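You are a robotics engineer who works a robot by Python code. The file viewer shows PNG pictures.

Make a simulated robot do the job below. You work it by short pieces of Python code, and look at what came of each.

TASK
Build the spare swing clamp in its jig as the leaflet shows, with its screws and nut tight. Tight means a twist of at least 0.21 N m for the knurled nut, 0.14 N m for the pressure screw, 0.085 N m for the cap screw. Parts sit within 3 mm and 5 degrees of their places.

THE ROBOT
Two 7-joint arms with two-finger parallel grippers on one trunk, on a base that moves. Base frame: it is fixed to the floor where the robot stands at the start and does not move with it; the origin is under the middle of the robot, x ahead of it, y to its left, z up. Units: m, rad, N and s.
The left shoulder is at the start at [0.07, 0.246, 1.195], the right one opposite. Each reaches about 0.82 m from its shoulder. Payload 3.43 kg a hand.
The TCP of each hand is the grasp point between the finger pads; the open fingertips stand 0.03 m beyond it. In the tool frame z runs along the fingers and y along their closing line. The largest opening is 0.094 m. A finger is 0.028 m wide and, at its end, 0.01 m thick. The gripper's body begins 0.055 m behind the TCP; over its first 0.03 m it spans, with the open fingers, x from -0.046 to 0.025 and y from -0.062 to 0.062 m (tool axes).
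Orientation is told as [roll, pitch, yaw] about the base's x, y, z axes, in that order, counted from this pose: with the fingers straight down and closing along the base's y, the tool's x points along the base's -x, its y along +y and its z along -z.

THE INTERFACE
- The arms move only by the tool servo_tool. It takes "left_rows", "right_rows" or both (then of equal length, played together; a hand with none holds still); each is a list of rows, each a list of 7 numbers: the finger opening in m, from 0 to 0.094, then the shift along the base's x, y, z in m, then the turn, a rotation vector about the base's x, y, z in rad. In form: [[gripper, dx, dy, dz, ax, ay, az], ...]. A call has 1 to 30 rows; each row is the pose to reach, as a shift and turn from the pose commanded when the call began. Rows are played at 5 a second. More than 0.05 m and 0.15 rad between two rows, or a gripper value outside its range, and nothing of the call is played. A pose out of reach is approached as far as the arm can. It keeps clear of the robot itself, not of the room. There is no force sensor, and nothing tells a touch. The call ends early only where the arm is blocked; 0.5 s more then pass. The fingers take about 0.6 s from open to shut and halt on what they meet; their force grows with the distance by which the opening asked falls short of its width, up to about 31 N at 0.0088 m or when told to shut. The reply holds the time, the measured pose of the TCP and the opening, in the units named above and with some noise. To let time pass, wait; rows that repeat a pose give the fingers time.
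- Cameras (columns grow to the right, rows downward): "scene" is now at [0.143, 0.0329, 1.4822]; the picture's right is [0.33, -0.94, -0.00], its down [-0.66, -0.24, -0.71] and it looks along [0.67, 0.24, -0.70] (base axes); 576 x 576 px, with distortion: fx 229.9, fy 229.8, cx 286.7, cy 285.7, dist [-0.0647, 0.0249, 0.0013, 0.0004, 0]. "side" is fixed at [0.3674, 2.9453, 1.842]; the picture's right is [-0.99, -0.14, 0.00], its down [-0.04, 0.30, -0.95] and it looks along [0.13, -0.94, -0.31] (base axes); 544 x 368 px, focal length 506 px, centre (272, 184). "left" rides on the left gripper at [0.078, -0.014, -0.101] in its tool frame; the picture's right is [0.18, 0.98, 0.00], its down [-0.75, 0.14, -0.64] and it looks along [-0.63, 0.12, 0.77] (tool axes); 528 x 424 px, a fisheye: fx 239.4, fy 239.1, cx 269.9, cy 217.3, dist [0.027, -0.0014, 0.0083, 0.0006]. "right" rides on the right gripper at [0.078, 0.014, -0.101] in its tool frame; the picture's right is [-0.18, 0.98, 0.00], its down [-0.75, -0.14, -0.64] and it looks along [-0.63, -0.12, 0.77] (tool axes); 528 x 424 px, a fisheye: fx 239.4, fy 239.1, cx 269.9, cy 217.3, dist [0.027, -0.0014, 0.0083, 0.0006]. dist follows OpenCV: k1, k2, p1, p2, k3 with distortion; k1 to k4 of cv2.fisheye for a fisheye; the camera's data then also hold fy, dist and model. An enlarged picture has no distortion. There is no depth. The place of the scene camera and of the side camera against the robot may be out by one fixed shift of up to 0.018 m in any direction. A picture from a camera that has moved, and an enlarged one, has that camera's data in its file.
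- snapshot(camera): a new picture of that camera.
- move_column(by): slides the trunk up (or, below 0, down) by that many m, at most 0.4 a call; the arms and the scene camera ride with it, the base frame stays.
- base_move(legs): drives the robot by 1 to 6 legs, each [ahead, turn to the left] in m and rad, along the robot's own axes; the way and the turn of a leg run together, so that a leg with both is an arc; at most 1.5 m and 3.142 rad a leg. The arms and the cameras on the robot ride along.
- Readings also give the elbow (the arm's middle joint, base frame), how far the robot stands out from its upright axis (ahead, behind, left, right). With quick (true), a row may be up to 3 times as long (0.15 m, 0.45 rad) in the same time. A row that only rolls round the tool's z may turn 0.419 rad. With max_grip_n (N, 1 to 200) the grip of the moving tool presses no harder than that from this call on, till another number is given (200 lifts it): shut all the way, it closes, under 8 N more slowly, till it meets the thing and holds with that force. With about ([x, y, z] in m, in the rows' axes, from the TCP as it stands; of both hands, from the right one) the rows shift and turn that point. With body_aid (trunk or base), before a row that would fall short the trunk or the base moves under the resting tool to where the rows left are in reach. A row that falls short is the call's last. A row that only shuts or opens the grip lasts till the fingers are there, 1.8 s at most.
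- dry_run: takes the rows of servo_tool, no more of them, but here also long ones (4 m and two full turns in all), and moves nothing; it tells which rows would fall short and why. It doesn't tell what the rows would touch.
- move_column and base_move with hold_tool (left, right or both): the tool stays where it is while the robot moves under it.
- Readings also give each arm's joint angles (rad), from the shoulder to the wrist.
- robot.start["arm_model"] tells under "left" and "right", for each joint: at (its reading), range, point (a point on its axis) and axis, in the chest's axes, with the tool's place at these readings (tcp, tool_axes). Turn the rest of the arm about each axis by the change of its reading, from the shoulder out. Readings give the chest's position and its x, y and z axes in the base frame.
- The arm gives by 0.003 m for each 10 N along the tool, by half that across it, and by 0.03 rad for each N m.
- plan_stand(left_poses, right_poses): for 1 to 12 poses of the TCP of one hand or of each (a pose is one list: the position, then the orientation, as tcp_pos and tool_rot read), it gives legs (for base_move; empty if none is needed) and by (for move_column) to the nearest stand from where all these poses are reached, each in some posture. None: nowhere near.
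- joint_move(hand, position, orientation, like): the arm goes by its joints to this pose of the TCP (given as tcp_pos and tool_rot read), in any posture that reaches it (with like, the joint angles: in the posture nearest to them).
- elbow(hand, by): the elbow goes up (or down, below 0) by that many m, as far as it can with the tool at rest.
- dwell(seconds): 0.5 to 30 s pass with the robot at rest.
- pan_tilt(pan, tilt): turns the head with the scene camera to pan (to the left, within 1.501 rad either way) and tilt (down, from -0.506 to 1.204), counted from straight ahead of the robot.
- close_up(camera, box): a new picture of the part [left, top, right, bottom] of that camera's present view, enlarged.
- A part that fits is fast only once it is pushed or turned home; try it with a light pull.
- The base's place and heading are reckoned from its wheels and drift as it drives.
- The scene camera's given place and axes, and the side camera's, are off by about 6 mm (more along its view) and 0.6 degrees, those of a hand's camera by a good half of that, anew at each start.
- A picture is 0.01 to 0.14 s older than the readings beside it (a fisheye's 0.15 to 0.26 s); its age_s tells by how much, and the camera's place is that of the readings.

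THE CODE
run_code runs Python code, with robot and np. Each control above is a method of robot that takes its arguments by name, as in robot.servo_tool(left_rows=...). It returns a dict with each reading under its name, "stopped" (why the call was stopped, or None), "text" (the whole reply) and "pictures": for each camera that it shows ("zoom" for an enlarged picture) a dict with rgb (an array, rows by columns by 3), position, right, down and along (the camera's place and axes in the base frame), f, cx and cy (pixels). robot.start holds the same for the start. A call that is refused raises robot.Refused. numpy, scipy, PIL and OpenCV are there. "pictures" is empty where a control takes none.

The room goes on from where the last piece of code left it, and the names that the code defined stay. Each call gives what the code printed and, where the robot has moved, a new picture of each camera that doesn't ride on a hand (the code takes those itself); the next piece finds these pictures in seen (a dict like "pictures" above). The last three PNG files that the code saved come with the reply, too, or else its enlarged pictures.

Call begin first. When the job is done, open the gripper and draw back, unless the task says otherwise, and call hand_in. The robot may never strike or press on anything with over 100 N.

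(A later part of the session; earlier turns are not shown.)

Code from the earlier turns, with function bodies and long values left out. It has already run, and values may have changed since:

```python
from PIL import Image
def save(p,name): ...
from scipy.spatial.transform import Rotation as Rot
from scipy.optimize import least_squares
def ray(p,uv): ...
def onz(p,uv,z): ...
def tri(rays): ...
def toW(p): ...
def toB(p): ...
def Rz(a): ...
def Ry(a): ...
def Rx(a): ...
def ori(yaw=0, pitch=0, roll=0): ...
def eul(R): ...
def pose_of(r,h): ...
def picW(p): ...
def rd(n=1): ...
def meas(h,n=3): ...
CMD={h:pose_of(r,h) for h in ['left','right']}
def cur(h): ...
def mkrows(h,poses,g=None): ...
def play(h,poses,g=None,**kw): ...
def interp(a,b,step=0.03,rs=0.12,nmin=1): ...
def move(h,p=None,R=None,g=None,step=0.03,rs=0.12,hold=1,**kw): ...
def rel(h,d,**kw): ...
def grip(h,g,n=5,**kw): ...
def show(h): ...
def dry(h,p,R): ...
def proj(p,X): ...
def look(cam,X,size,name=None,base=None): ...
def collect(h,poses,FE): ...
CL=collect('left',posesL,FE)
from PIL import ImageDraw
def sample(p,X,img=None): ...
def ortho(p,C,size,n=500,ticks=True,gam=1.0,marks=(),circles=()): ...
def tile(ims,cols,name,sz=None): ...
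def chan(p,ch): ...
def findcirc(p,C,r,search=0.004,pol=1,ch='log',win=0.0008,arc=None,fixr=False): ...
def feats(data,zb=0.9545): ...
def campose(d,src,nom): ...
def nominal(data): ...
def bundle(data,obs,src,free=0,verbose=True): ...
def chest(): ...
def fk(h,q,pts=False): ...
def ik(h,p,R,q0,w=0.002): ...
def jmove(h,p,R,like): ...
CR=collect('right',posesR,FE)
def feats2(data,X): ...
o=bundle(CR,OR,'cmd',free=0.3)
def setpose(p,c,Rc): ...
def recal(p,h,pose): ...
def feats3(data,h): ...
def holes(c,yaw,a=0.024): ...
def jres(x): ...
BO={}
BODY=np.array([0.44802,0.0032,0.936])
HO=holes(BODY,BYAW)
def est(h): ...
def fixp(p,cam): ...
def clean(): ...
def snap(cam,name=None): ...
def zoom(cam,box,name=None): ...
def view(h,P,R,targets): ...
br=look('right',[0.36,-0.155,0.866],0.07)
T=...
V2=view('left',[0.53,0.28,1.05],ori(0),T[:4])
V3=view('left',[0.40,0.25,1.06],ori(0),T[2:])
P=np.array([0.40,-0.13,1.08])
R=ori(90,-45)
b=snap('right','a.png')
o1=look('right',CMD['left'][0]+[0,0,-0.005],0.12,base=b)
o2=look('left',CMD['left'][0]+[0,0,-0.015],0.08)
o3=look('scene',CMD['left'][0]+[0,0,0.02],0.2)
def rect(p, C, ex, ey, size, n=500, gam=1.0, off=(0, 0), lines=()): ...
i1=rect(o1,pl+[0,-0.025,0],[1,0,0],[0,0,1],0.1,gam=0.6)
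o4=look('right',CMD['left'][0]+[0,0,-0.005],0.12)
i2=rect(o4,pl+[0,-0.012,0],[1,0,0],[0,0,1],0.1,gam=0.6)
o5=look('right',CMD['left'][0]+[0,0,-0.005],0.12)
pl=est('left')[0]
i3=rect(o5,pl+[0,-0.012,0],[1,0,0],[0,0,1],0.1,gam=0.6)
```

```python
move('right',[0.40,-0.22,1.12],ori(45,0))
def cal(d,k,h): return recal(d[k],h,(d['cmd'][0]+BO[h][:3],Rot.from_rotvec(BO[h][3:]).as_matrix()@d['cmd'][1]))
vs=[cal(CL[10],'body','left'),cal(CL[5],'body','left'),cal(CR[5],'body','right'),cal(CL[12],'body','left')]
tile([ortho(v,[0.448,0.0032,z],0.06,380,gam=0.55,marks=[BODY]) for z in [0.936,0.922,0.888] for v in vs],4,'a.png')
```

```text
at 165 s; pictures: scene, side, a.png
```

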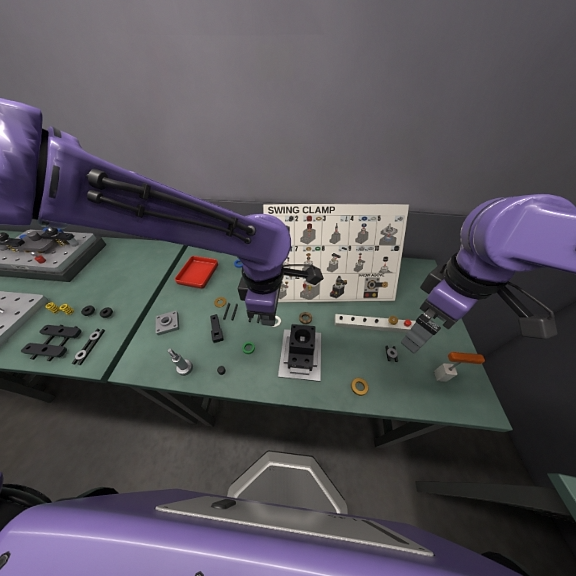

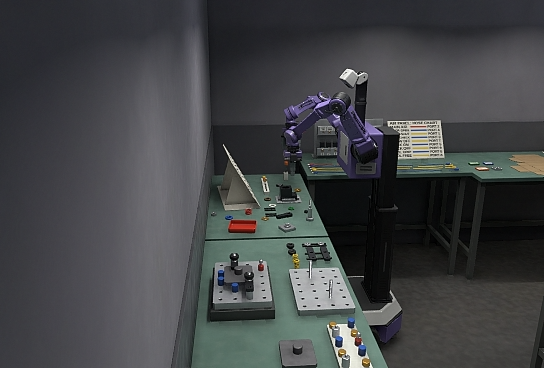

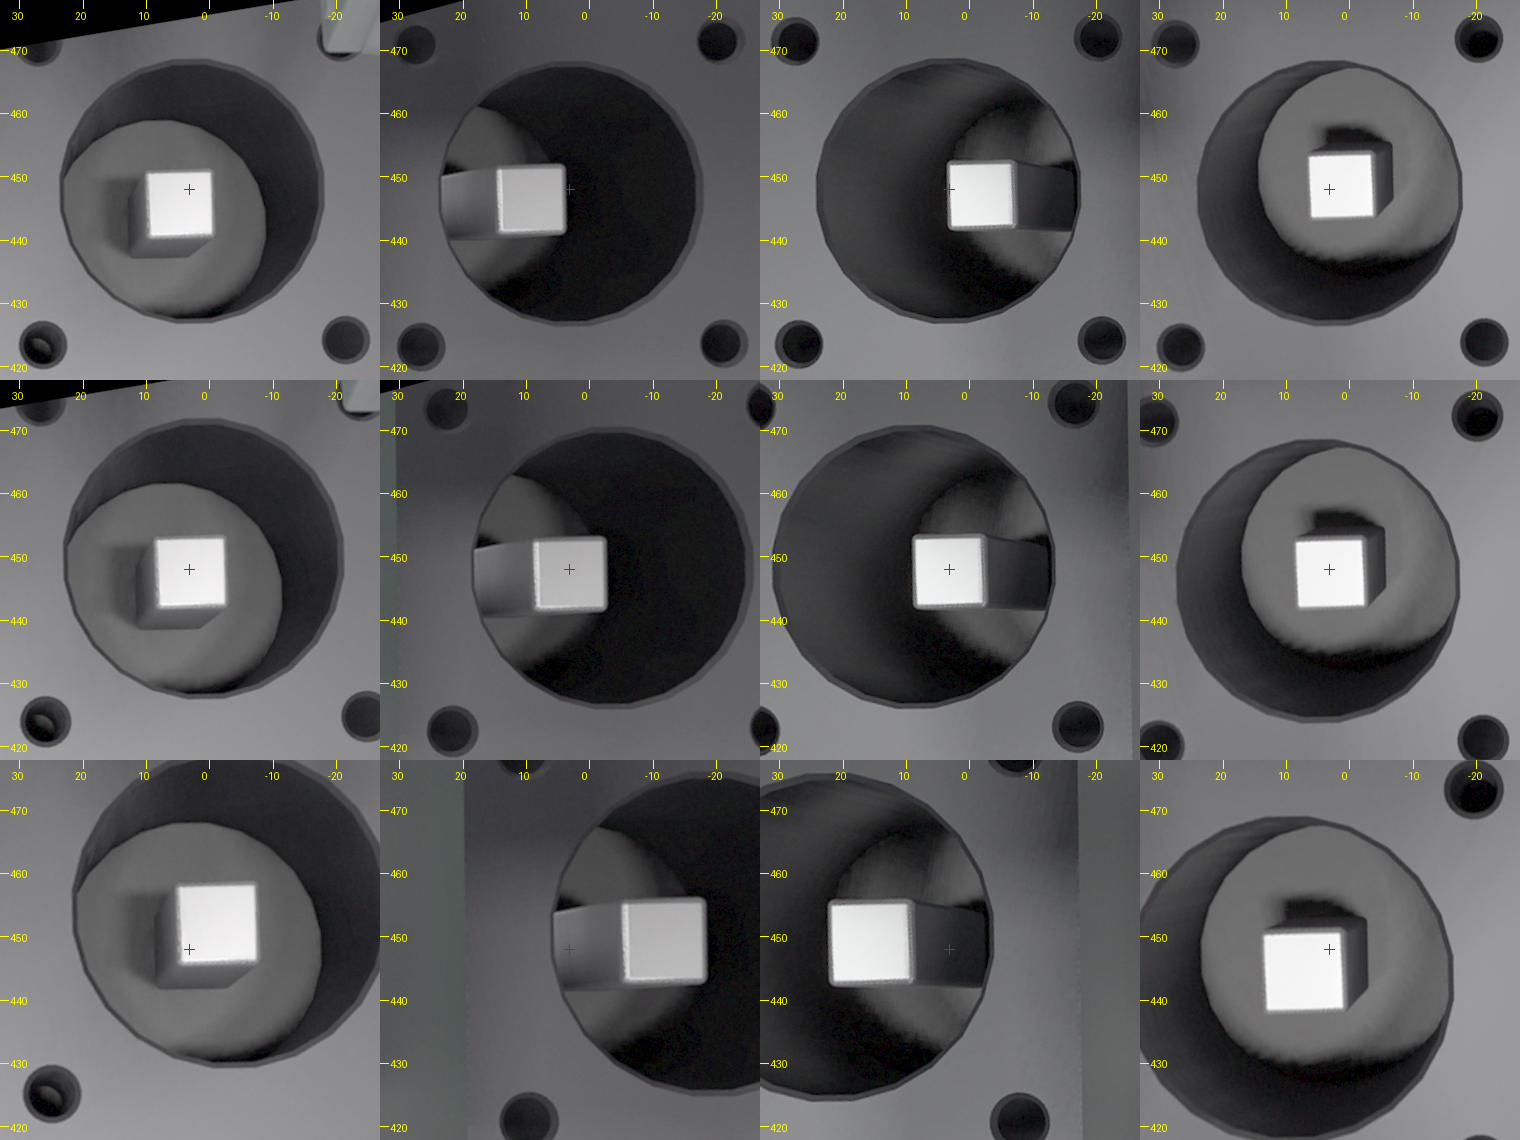

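```python
move('left',[0.5,0.2,1.08],ori(0),g=0.05)
move('left',[0.578,0.28,1.0],ori(-90))
move('left',[0.578,0.28,0.92]); rd(); show('left')
w=look('left',[0.578,0.28,0.863],0.075,'a.png')
f=findcirc(w,[0.578,0.28,0.863],0.0194,0.004,-1,ch='rg'); print(f['C'],f['r'],f['inl'])
save(ortho(w,[0.578,0.28,0.863],0.08,circles=[(f['C'],f['r'])]),'b.png')
```

```text
left at [0.5779 0.2823 0.9206] ypr [-90.01  -0.17   0.11] open 0.0501 | meas-cmd mm [-0.1  2.3  0.6] q [1.775, 0.721, 1.014, 1.393, -0.93, -1.405, -0.607]
[0.578  0.2773 0.863 ] 0.019778977170971115 0.4
at 174 s; pictures: scene, side, a.png, b.png
```

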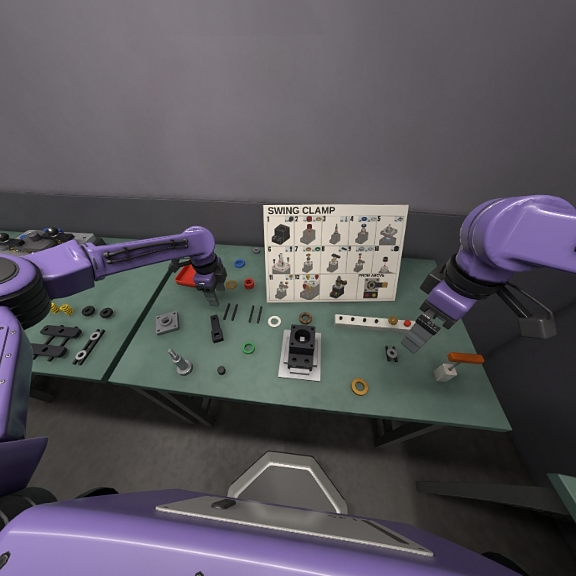

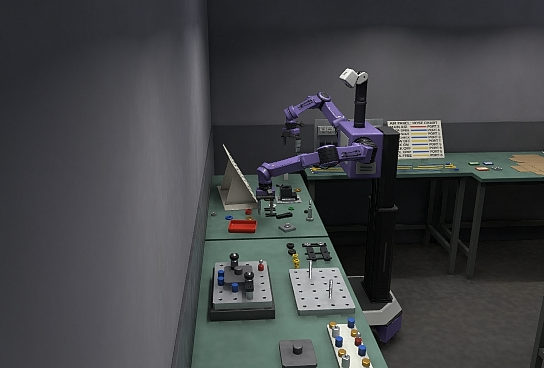

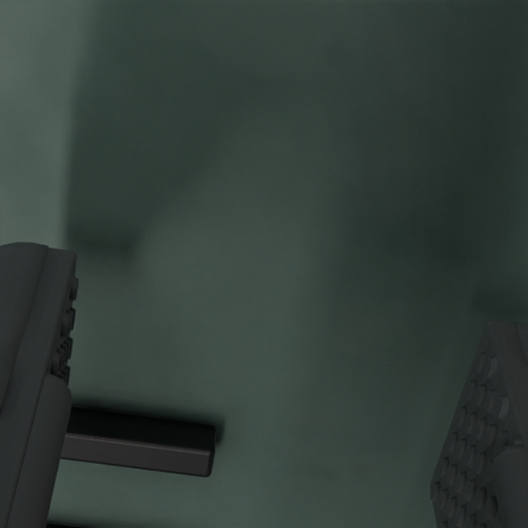

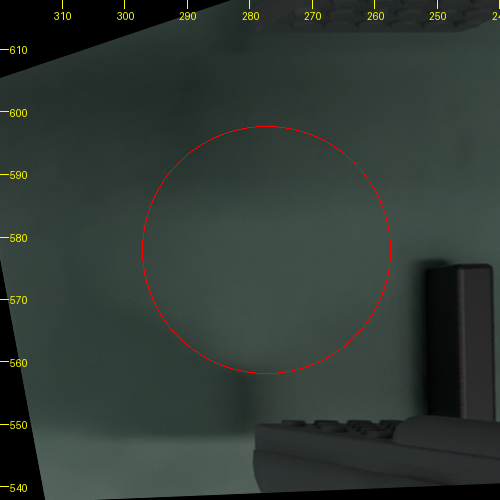

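```python
move('left',[0.56,0.28,1.03],ori(-45)); move('left',[0.56,0.26,1.03],ori(0),g=0.094,hold=3); rd(); show('left')
b=snap('left','a.png')
zoom('scene',[165,235,285,355],'b.png'); zoom('side',[205,150,335,250],'c.png')
```

```text
left at [0.5604 0.2608 1.0316] ypr [-0.06 -0.17  0.17] open 0.0936 | meas-cmd mm [0.4 0.8 1.6] q [2.194, 0.639, 0.745, 1.522, -0.614, -1.454, 0.983]
at 178 s; pictures: scene, side, a.png, b.png, c.png
```

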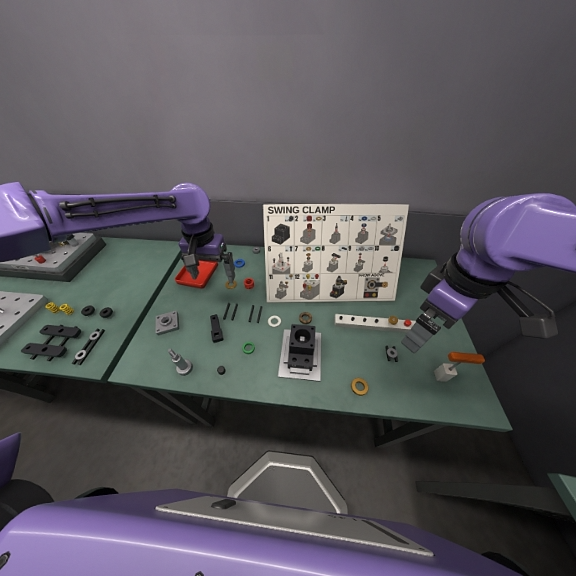

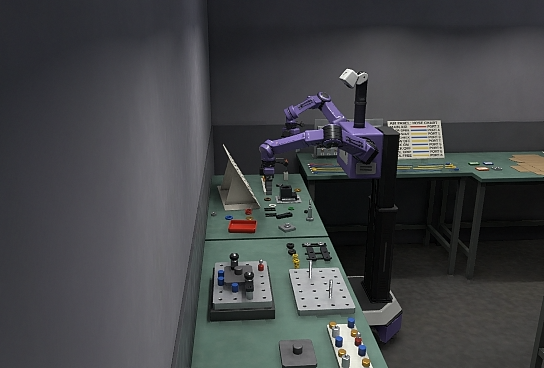

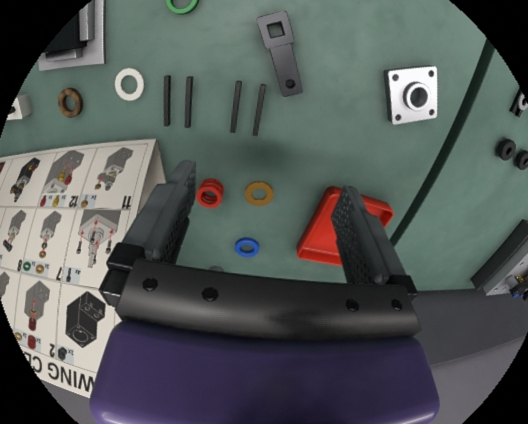

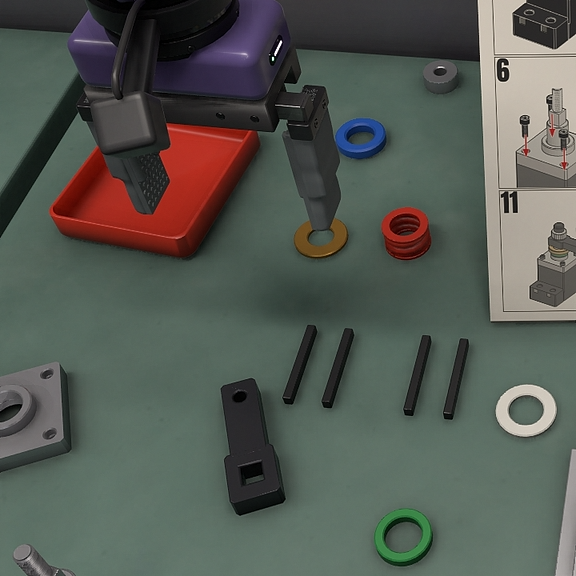

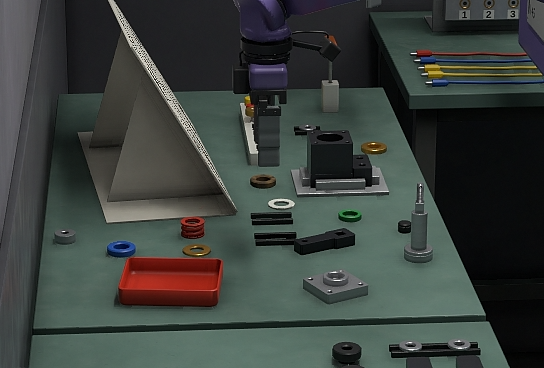

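```python
X=onz(b,(259,193),0.863); print(X); Xs=onz(b,(211,197),0.885); print(Xs)
w=look('left',X,0.07); s=look('left',Xs,0.07)
f=findcirc(w,X,0.0194,0.005,-1,ch='rg'); print(f['C'],f['r'],f['inl'])
tile([ortho(w,X,0.07,circles=[(f['C'],f['r'])]),ortho(s,Xs,0.07)],2,'a.png')
WB=f['C']
for yaw in [0,-90]:
    print(dry('left',[WB[0],WB[1],0.889],ori(yaw))); print(dry('left',[Xs[0],Xs[1],0.90],ori(yaw)))
print('blue',onz(b,(247,246),0.869))
```

```text
[0.655  0.2657 0.863 ]
[0.6565 0.205  0.885 ]
[0.6573 0.2663 0.863 ] 0.019738777282170637 0.8444444444444444
every row is in reach
every row is in reach
every row is in reach
every row is in reach
blue [0.7537 0.2623 0.869 ]
at 178 s; pictures: scene, side, a.png
```

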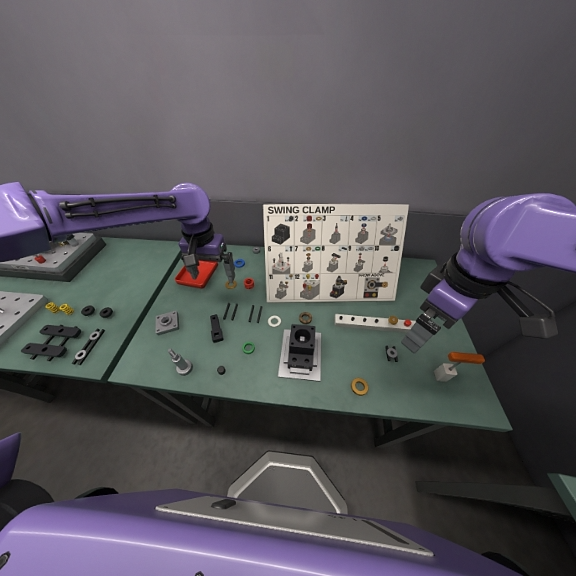

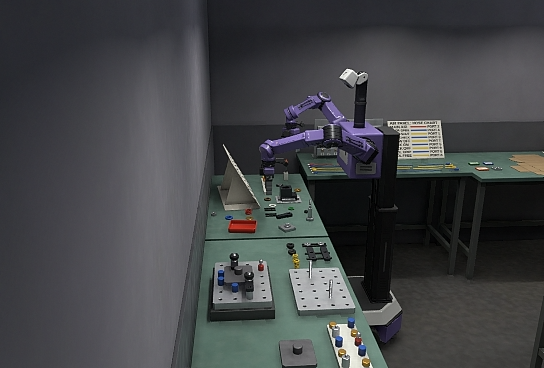

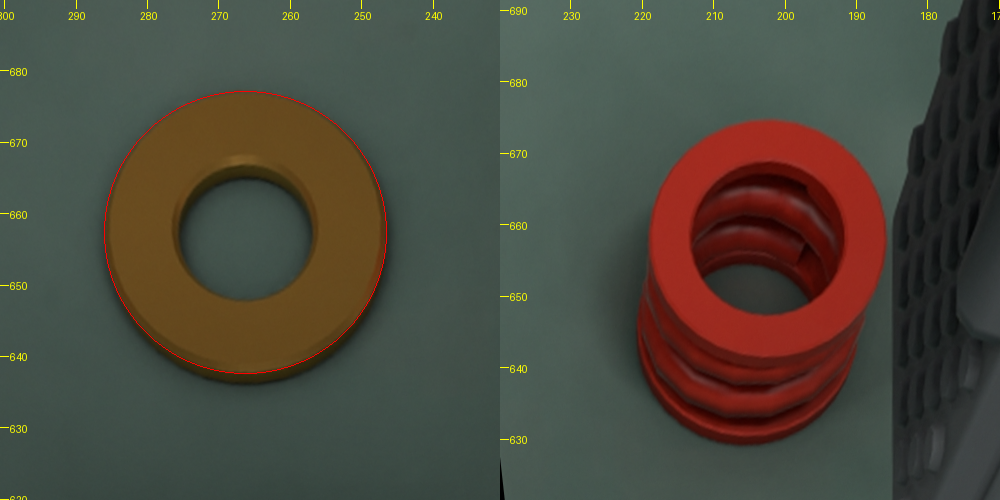

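```python
S=snap('scene'); sd=snap('side')
lb=snap('left')
print('leaflet bottom-left',onz(lb,(158,139),0.862))
move('left',[0.64,0.266,1.0],ori(-90),g=0.052)
move('left',[0.658,0.266,0.92]); rd(); show('left')
w=look('left',WB,0.075,'a.png')
f=findcirc(w,WB,0.0194,0.004,-1,ch='rg'); print(f['C'],f['r'],f['inl'])
save(ortho(w,WB,0.08,circles=[(f['C'],f['r'])],gam=0.7),'b.png')
```

```text
leaflet bottom-left [0.5957 0.1287 0.862 ]
left at [0.6582 0.2657 0.9197] ypr [-89.67  -0.06  -0.06] open 0.0517 | meas-cmd mm [ 0.2 -0.3 -0.3] q [1.606, 0.412, 1.131, 0.815, -0.798, -1.532, -0.782]
[0.6585 0.2664 0.863 ] 0.019778851096272306 0.8444444444444444
at 183 s; pictures: scene, side, a.png, b.png
```

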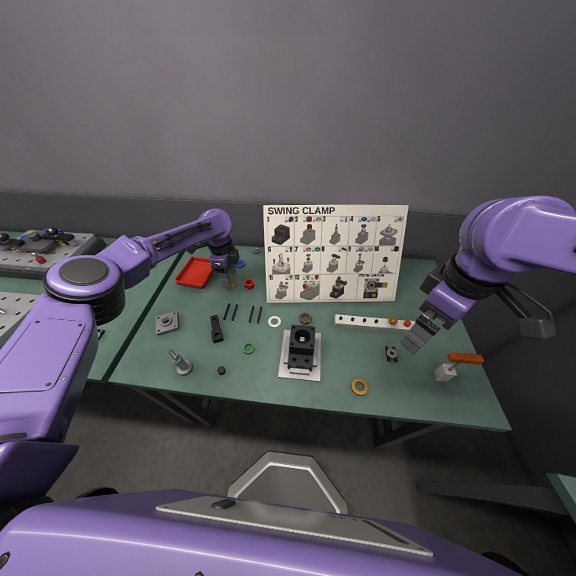

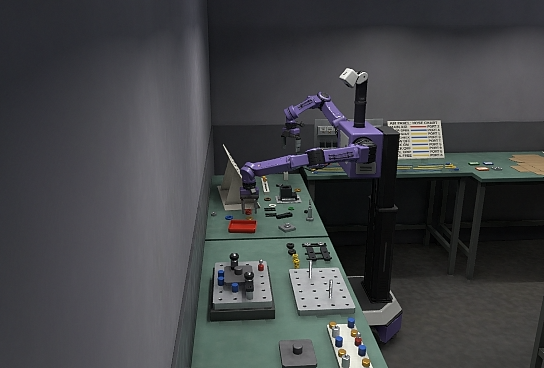

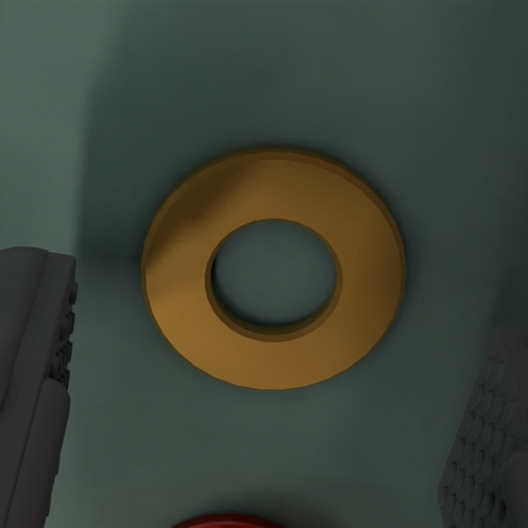

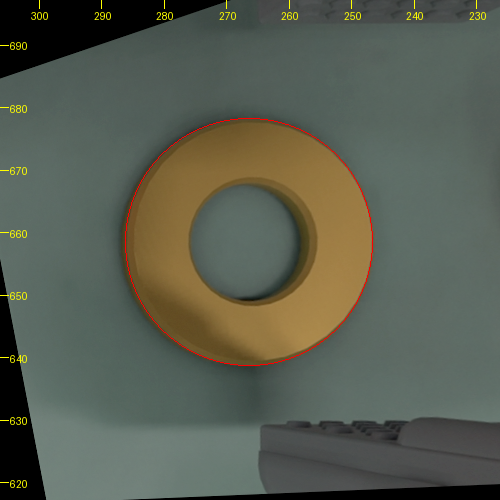

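```python
WB=np.array([0.6585,0.266,0.863])
move('left',[WB[0],WB[1],0.895],step=0.01)
def rawlook(h,X,size):
    p=look(h,X,size); return recal(p,h,CMD[h])
for z in [0.893,0.892,0.891,0.890,0.8895,0.889,0.8885]:
    move('left',[WB[0],WB[1],z]); rd()
    w=rawlook('left',WB,0.06); f=findcirc(w,WB,0.0198,0.002,-1,ch='rg',arc=(-90,80),fixr=True)
    print(z,'meas',cur('left')[0],'washer',(f['C']*1e3).round(2))
save(w,'a.png')
```

```text
0.893 meas [0.6589 0.2664 0.8932] washer [658.14 266.15 863.  ]
0.892 meas [0.6589 0.2664 0.8933] washer [658.09 266.91 863.  ]
0.891 meas [0.6585 0.2662 0.8922] washer [657.98 266.82 863.  ]
0.89 meas [0.6596 0.2676 0.8903] washer [657.85 266.74 863.  ]
0.8895 meas [0.6597 0.2676 0.8903] washer [657.81 267.08 863.  ]
0.889 meas [0.6592 0.2647 0.8905] washer [657.76 266.93 863.  ]
0.8885 meas [0.6592 0.2647 0.8905] washer [657.75 267.3  863.  ]
at 191 s; pictures: scene, side, a.png
```

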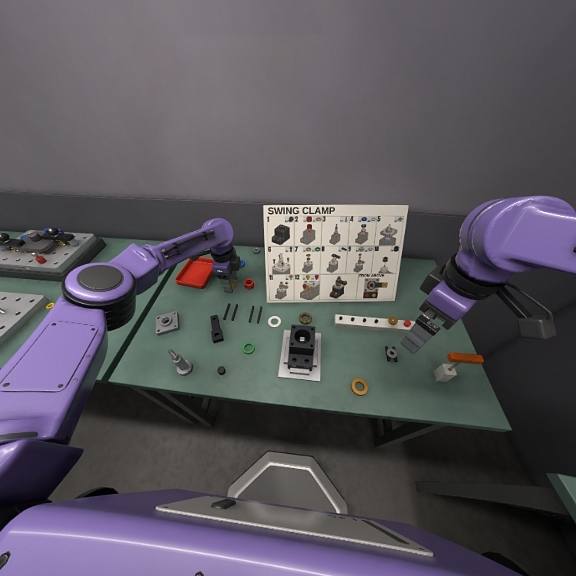

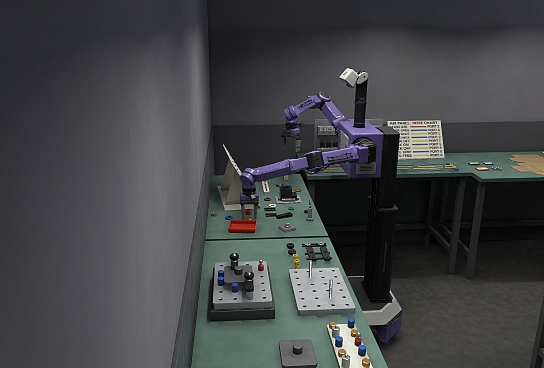

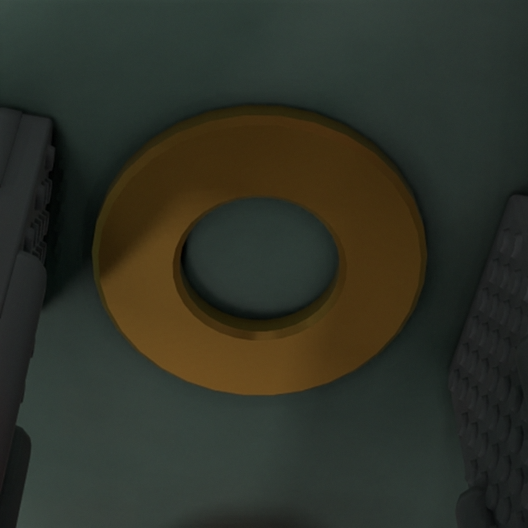

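```python
move('left',[0.658,0.266,0.8895])
grip('left',0.0,n=8,max_grip_n=15); show('left')
rel('left',[0,0,0.02],step=0.005); rd(); show('left')
p,R=est('left'); w=look('left',p+[0,0,-0.027],0.06,'a.png')
f=findcirc(w,p+[0,0,-0.027],0.0198,0.003,-1,ch='rg'); print('in hand',(R.T@(f['C']-p)*1e3).round(2),f['r'],f['inl'])
save(ortho(w,p+[0,0,-0.027],0.06,circles=[(f['C'],f['r'])],gam=0.7,marks=[p]),'b.png')
```

```text
left at [0.657  0.2653 0.8904] ypr [-89.9    0.06  -0.06] open 0.0377 | meas-cmd mm [-1.  -0.7  0.9] q [1.55, 0.379, 1.115, 0.752, -0.808, -1.478, -0.834]
left at [0.6581 0.2662 0.909 ] ypr [-89.9    0.06  -0.06] open 0.0377 | meas-cmd mm [ 0.1  0.2 -0.5] q [1.595, 0.4, 1.108, 0.798, -0.789, -1.506, -0.806]
in hand [ 0.17  0.09 27.  ] 0.019707344812205083 0.7222222222222222
at 196 s; pictures: scene, side, a.png, b.png
```

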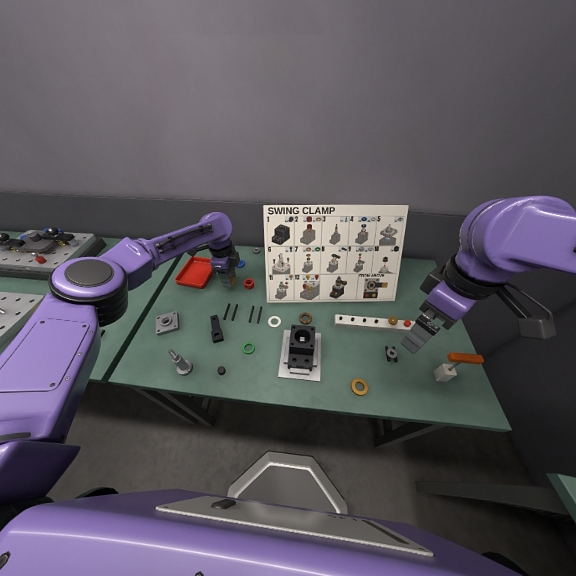

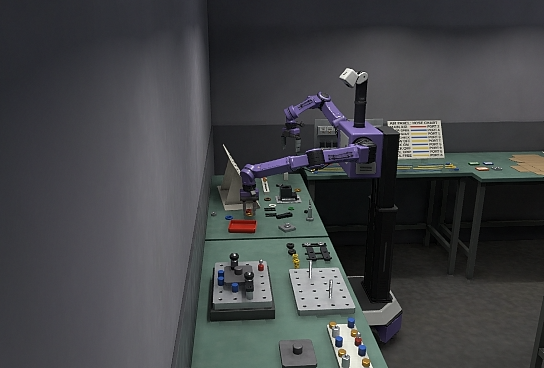

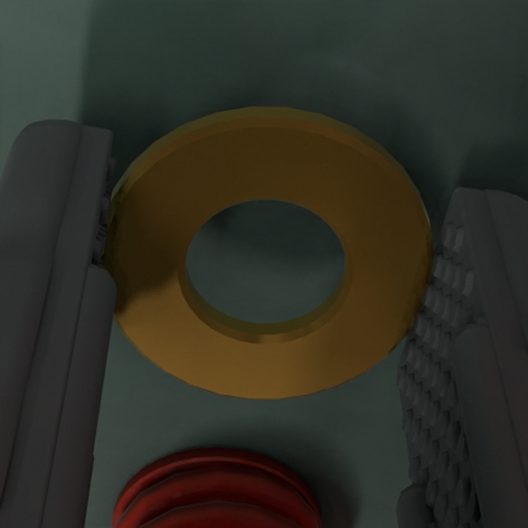

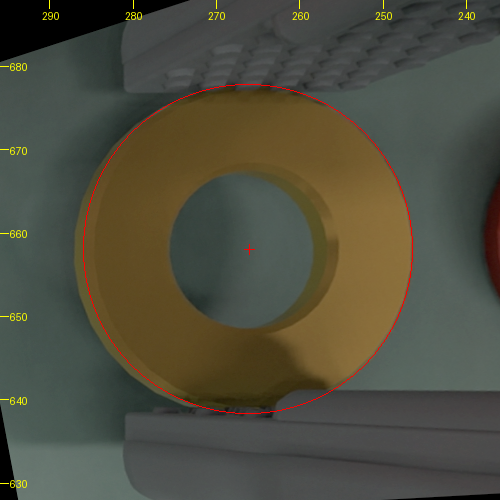

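```python
rel('left',[-0.01,0,0.1],step=0.02)
move('left',[0.55,0.2,1.02],step=0.02)
move('left',[BODY[0],BODY[1],1.0],step=0.02)
move('left',[BODY[0],BODY[1],0.975],step=0.008); rd()
OBS_R=(np.array([0.445,-0.15,0.985]),ori(90,-42))
print(dry('right',*OBS_R)); move('right',[0.43,-0.18,1.08],OBS_R[1]); move('right',*OBS_R); rd()
def locate(p,pts,r,pol=1,ch='log',win=0.0004,search=0.0025,th=0.55,verbose=True):
    # shift of the camera (true - assumed) from known circles
    rays=[];Xs=[]
    for X in pts:
        f=findcirc(p,X,r,search,pol,ch=ch,win=win)
        if verbose and f: print('   circ',((f['C']-X)*1e3).round(2)[:2],round(f['r']*1e3,2),round(f['inl'],2))
        if f and f['inl']>th and abs(f['r']-r)<0.0003: rays.append(ray(p,f['uv'])[1]); Xs.append(X)
    if len(rays)<2: return None
    def res(x):
        out=[]
        for d,X in zip(rays,Xs):
            d=Rot.from_rotvec(x[3:]*1e-3).apply(d); q=X-p['position']-x[:3]*1e-3; out+=list((q-d*(q@d))*1e3/0.05)
        return np.r_[out,x[:3]/0.6,x[3:]/1.5]
    x=least_squares(res,np.zeros(6)).x*1e-3
    Rc=Rot.from_rotvec(x[3:]).as_matrix(); q=setpose(p,p['position']+x[:3],Rc@np.stack([p['right'],p['down'],p['along']],1))
    if 'tcp' in p: q['tcp']=(q['position']+Rc@(p['tcp'][0]-p['position']),Rc@p['tcp'][1])
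    return q
w=look('left',BODY,0.085); q=locate(w,HO,0.00388)
pt,Rt=q['tcp']; print('true tcp',pt,'cmd',CMD['left'][0],'washer',pt+Rt@[-0.0004,0.0001,0.028]-BODY)
o=look('right',BODY+[0,0,0.01],0.085)
tile([w,o,rect(o,BODY,[1,0,0],[0,0,1],0.08,528,gam=0.7,lines=[('u',0)])],3,'a.png')
```

```text
every row is in reach
   circ [0.04 0.78] 3.64 0.52
   circ [ 0.23 -0.33] 3.59 0.51
   circ [-0.05 -0.09] 3.84 0.67
   circ [0.92 0.7 ] 3.97 0.42
Traceback (most recent call last):
  File "code32", line 26, in <module>
    pt,Rt=q['tcp']; print('true tcp',pt,'cmd',CMD['left'][0],'washer',pt+Rt@[-0.0004,0.0001,0.028]-BODY)
          ~^^^^^^^
TypeError: 'NoneType' object is not subscriptable
at 209 s; pictures: scene, side, 541_zoom.png
```

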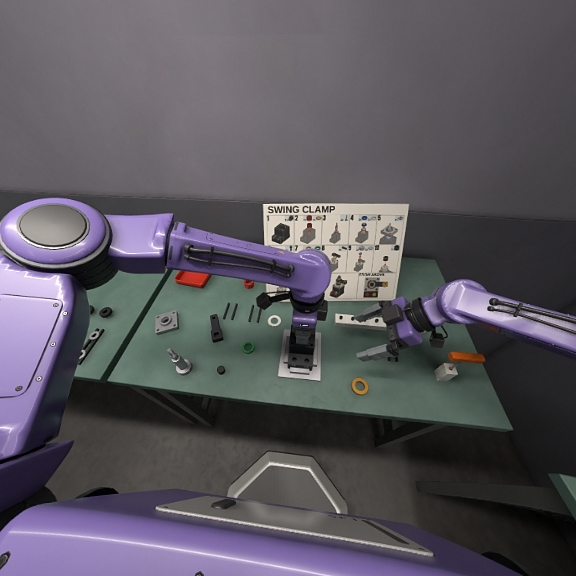

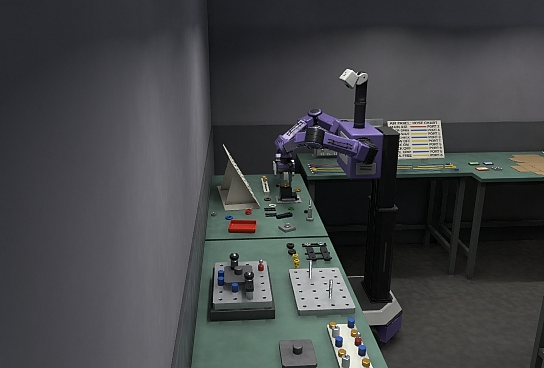

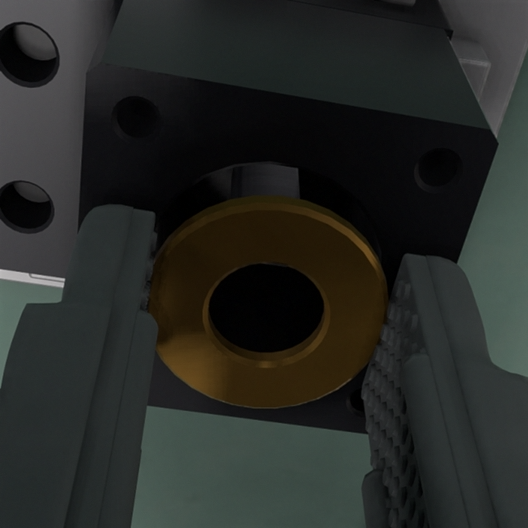

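```python
o=look('right',BODY+[0,0,0.01],0.085); pt,Rt=est('left')
tile([ortho(w,BODY,0.075,528,gam=0.45,circles=[(x,0.00388) for x in HO]+[(BODY,0.021)]),o,rect(o,BODY,[1,0,0],[0,0,1],0.08,528,gam=0.7,lines=[('u',0),('u',-0.0197),('u',0.0197),('v',0)])],3,'a.png')
print(pt,CMD['left'][0]); show('left')
```

```text
[0.4481 0.0034 0.9751] [0.448  0.0032 0.975 ]
left at [0.4482 0.0043 0.9756] ypr [-89.9    0.17  -0.06] open 0.0377 | meas-cmd mm [0.2 1.1 0.6] q [1.948, 0.243, 1.103, 1.717, -0.843, -1.386, 0.131]
at 209 s; pictures: a.png
```

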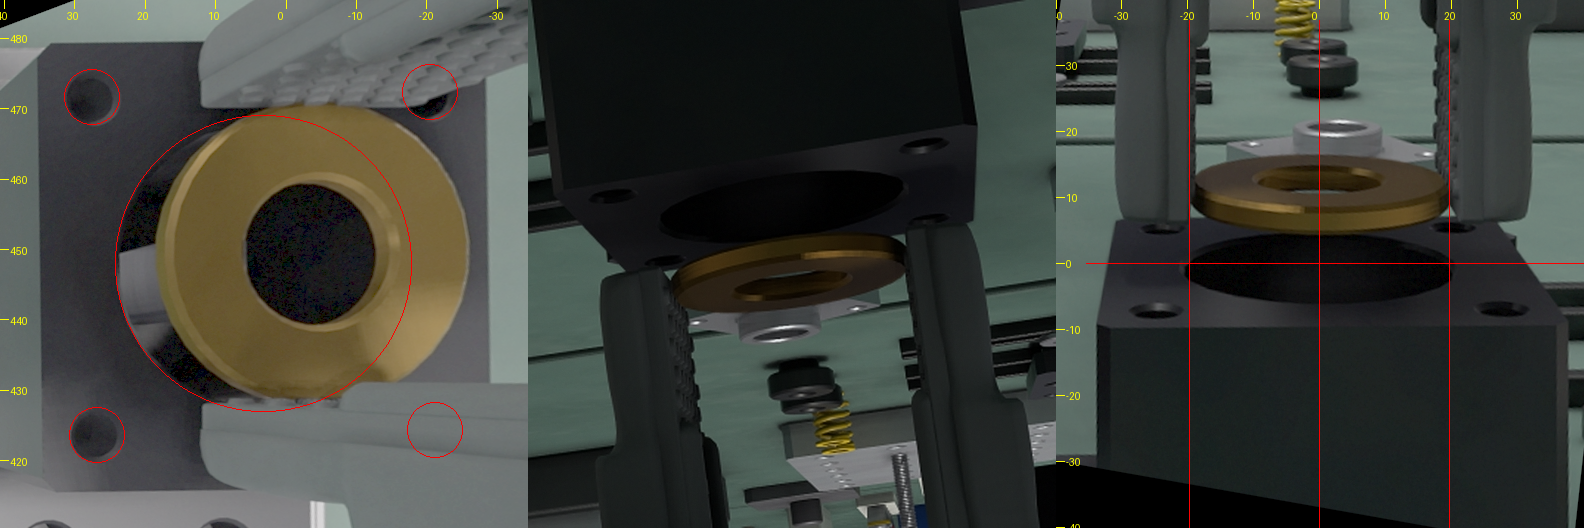

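```python
move('left',[BODY[0]-0.0003,BODY[1],0.9662],step=0.003); rd(); show('left')
def two(C,size=0.075,gam=0.5,circles=(),lines=(),zt=None,name='a.png',h='left',oh='right',osize=None):
    C=np.array(C,float); w=look(h,C,size*1.1); o=look(oh,C,(osize or size)*1.1)
    d=C-o['position']; d[2]=0; d/=np.linalg.norm(d); ex=np.array([1.,0,0]) if abs(d[1])>0.7 else np.array([0,-1.,0])
    tile([ortho(w,C if zt is None else [C[0],C[1],zt],size,528,gam=gam,circles=circles),rect(o,C,ex,[0,0,1],osize or size,528,gam=gam+0.15,lines=lines)],2,name)
    return w,o
w,o=two(BODY,circles=[(x,0.00388) for x in HO]+[(BODY,0.021)],lines=[('u',0),('v',0)])
```

```text
left at [0.4478 0.0046 0.9679] ypr [-89.9    0.06  -0.06] open 0.0377 | meas-cmd mm [0.1 1.4 1.7] q [1.936, 0.237, 1.091, 1.717, -0.862, -1.367, 0.129]
at 210 s; pictures: scene, side, a.png
```

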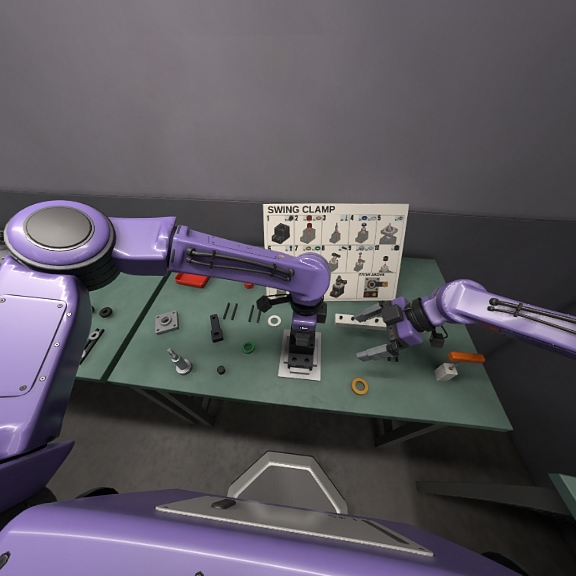

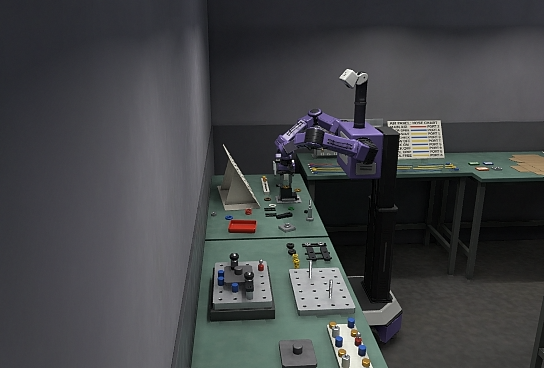

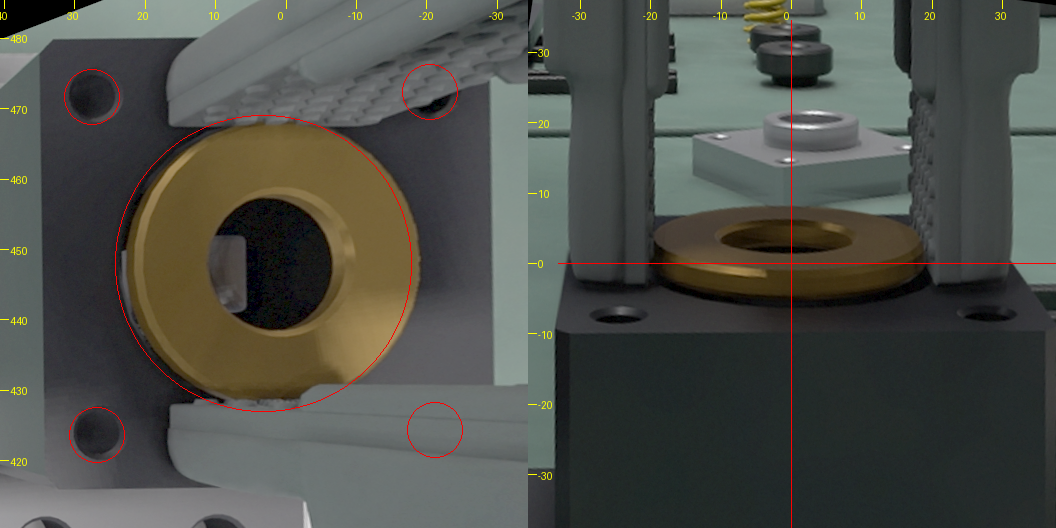

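```python
grip('left',0.05,n=5); rd()
rel('left',[0,0,0.04],step=0.015,g=0.05)
move('left',[BODY[0],BODY[1]-0.045,1.02],ori(-90,10),g=0.07); rd(); show('left')
w=look('left',BODY+[0,0,-0.02],0.07)
tile([w,ortho(w,[BODY[0],BODY[1],0.889],0.06,528,gam=0.5,circles=[(BODY,0.0197),(BODY,0.0095)])],2,'a.png')
```

```text
left at [ 0.4481 -0.0425  1.0199] ypr [-89.84  10.08  -0.11] open 0.0697 | meas-cmd mm [ 0.1 -0.7 -0.1] q [2.04, -0.017, 1.114, 1.489, -0.585, -1.639, 0.213]
at 215 s; pictures: scene, side, a.png
```

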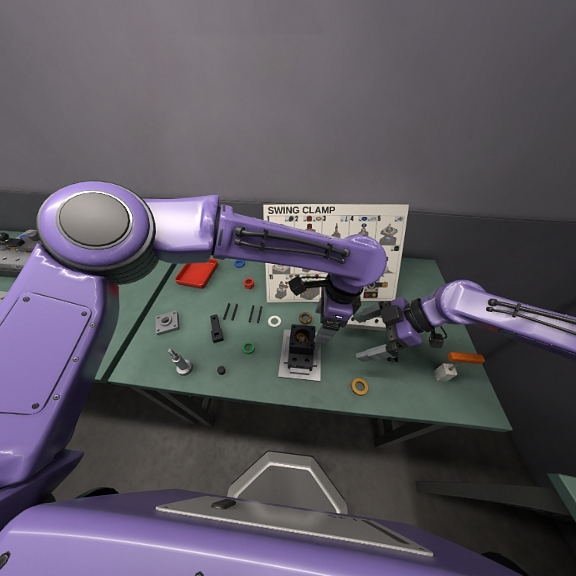

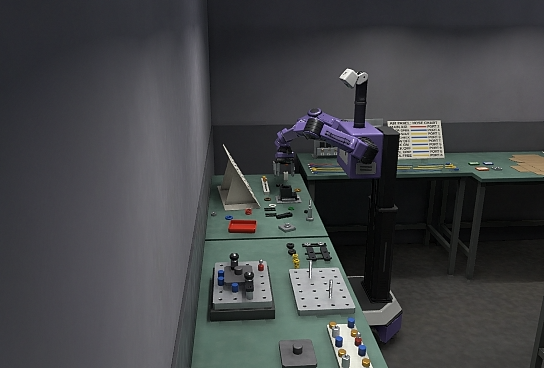

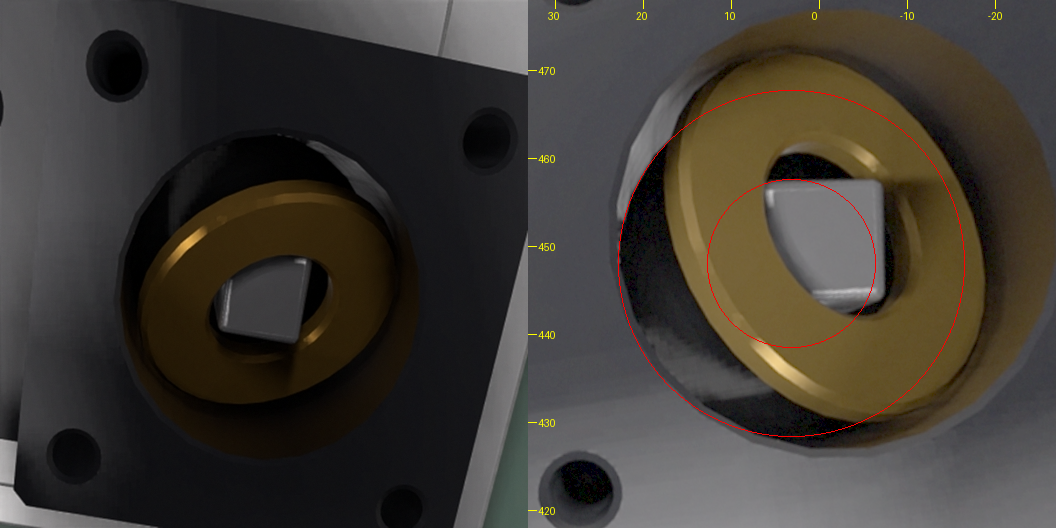

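```python
move('left',[BODY[0],BODY[1],1.0],ori(-67),g=0.0,hold=3,max_grip_n=15)
move('left',[BODY[0],BODY[1],0.972],step=0.008); rd(); show('left')
w,o=two(BODY,circles=[(x,0.00388) for x in HO]+[(BODY,0.021)],lines=[('u',0),('v',0)])
```

```text
left at [0.4474 0.0036 0.9717] ypr [-66.81  -0.23   0.06] open 0.0005 | meas-cmd mm [-0.6  0.4 -0.3] q [2.025, 0.195, 1.012, 1.719, -0.791, -1.281, 0.464]
at 219 s; pictures: scene, side, a.png
```

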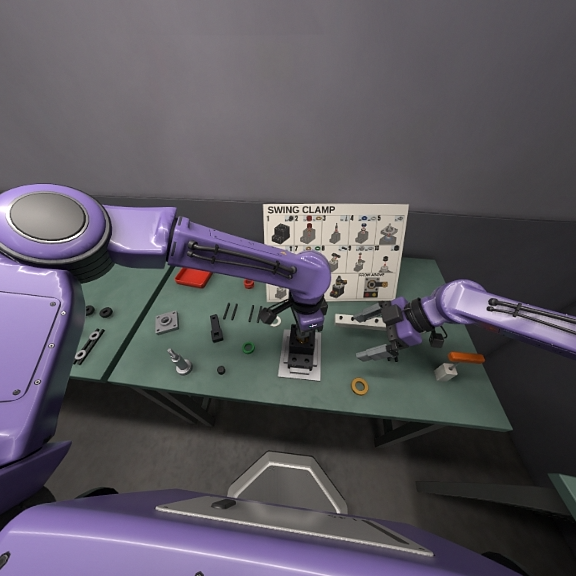

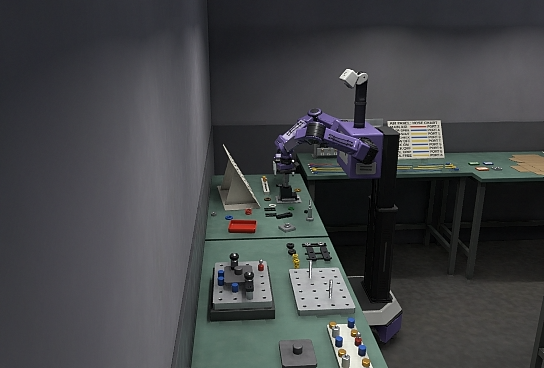

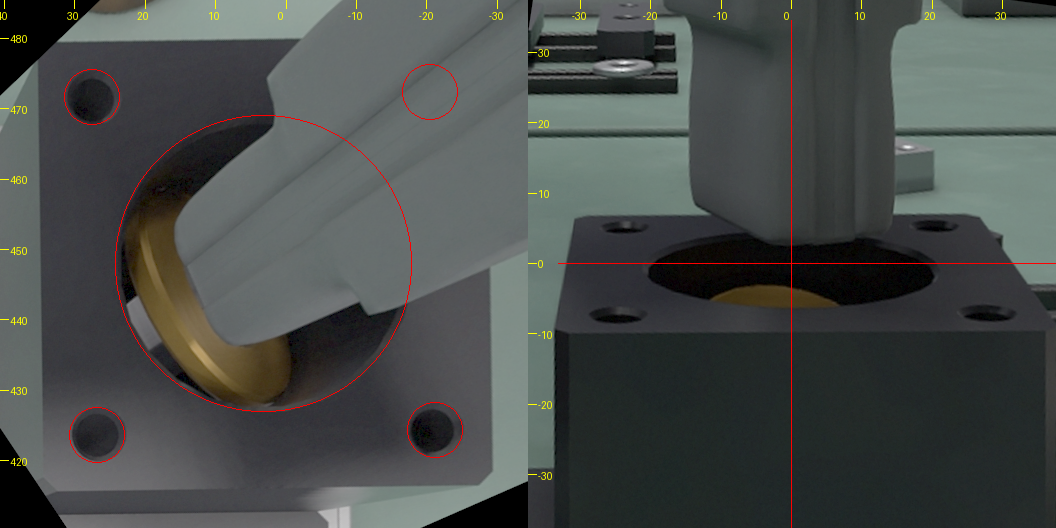

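```python
PX=BODY+[-0.0005,0.0012,0]
for z in [0.963,0.960,0.958,0.956,0.954,0.9528]:
    move('left',[PX[0],PX[1],z],step=0.002); rd(); print(z,((cur('left')[0]-CMD['left'][0])*1e3).round(1),eul(cur('left')[1]).round(2))
    if cur('left')[0][2]-z>0.003: break
def lookbore(z,name='a.png',circ=(0.0197,0.0095)):
    move('left',[BODY[0],BODY[1]-0.035,1.02],ori(-90,14),g=0.07); rd()
    w=look('left',BODY+[0,0,-0.02],0.07)
    tile([w,ortho(w,[BODY[0],BODY[1],z],0.06,528,gam=0.5,circles=[(BODY,c) for c in circ])],2,name); return w
move('left',[PX[0],PX[1],1.0],step=0.01)
w=lookbore(0.889)
```

```text
0.963 [ 0.2 -0.1  1.1] [-66.81  -0.23   0.06]
0.96 [0.6 0.4 0.9] [-66.81  -0.23   0.06]
0.958 [-0.6  0.6  2.2] [-66.81  -0.11   0.06]
0.956 [-0.6  1.   3.9] [-66.92  -0.06   0.06]
at 227 s; pictures: scene, side, a.png
```

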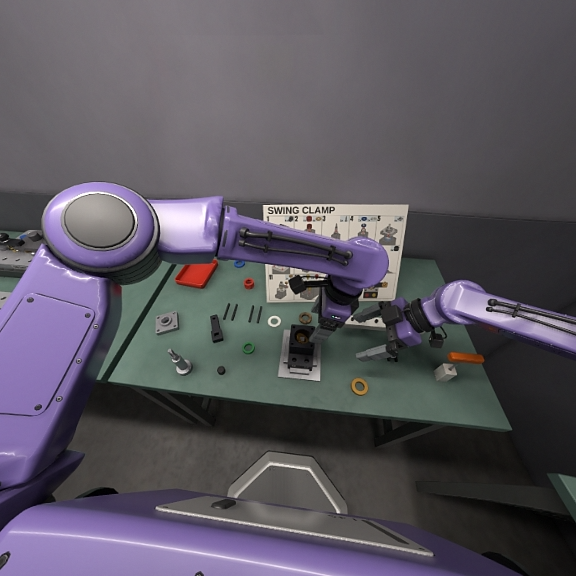

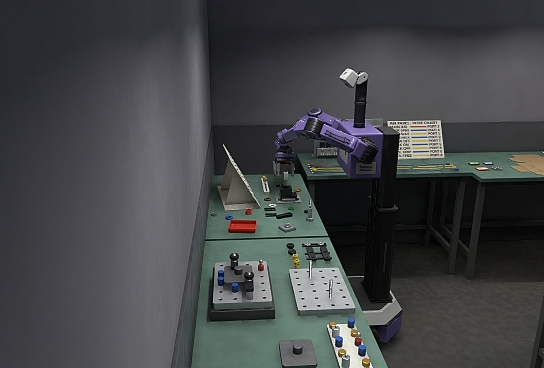

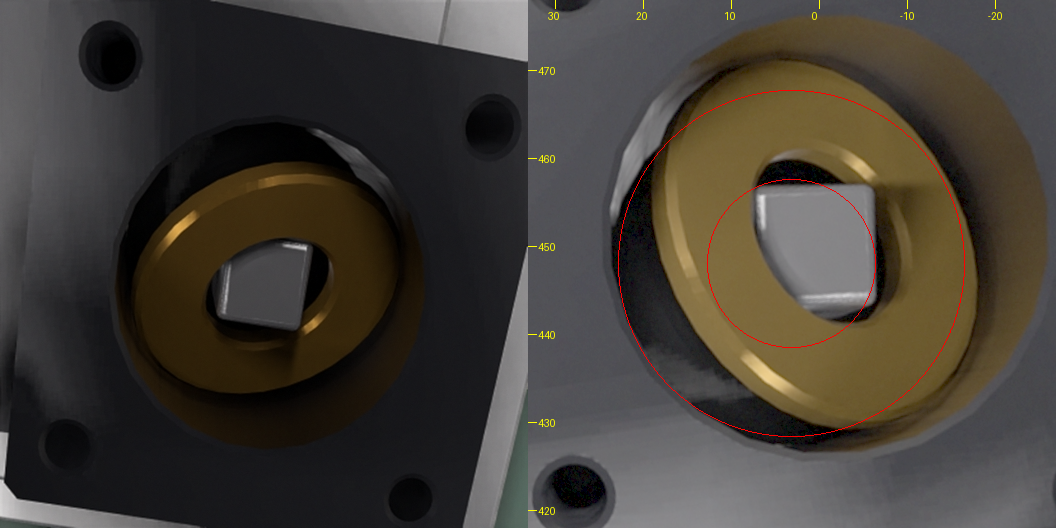

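```python
u=np.array([-0.45,0.89,0])
move('left',[BODY[0],BODY[1],1.0],ori(-63),g=0.0,hold=3)
move('left',BODY-0.0005*u+[0,0,0.028],step=0.008); rd()
def pr(t=''):
    print(t,'cmd',(CMD['left'][0]*1e3).round(1),'dev',((cur('left')[0]-CMD['left'][0])*1e3).round(1),eul(cur('left')[1]).round(2))
for s_,z in [(-0.0005,0.9595),(0.001,0.9580),(0.0025,0.9565),(0.0038,0.955),(0.0042,0.9535)]:
    move('left',[BODY[0]+s_*u[0],BODY[1]+s_*u[1],z],step=0.002); rd(); pr()
    if cur('left')[0][2]-z>0.0045: break
move('left',[BODY[0]+0.001*u[0],BODY[1]+0.001*u[1],0.965],step=0.004)
move('left',[BODY[0],BODY[1],1.0],step=0.01)
w=lookbore(0.889)
```

```text
cmd [448.2   2.8 959.5] dev [0.4 0.6 0.9] [-62.91  -0.06   0.  ]
 cmd [447.6   4.1 958. ] dev [ 0.1  0.1 -0.7] [-62.91  -0.06   0.  ]
 cmd [446.9   5.4 956.5] dev [0.6 1.5 0.3] [-62.91  -0.06   0.  ]
 cmd [446.3   6.6 955. ] dev [ 0.8 -0.3  0.4] [-62.91  -0.06   0.  ]
 cmd [446.1   6.9 953.5] dev [ 0.5  0.1 -0.3] [-62.91  -0.06   0.  ]
at 242 s; pictures: scene, side, a.png
```

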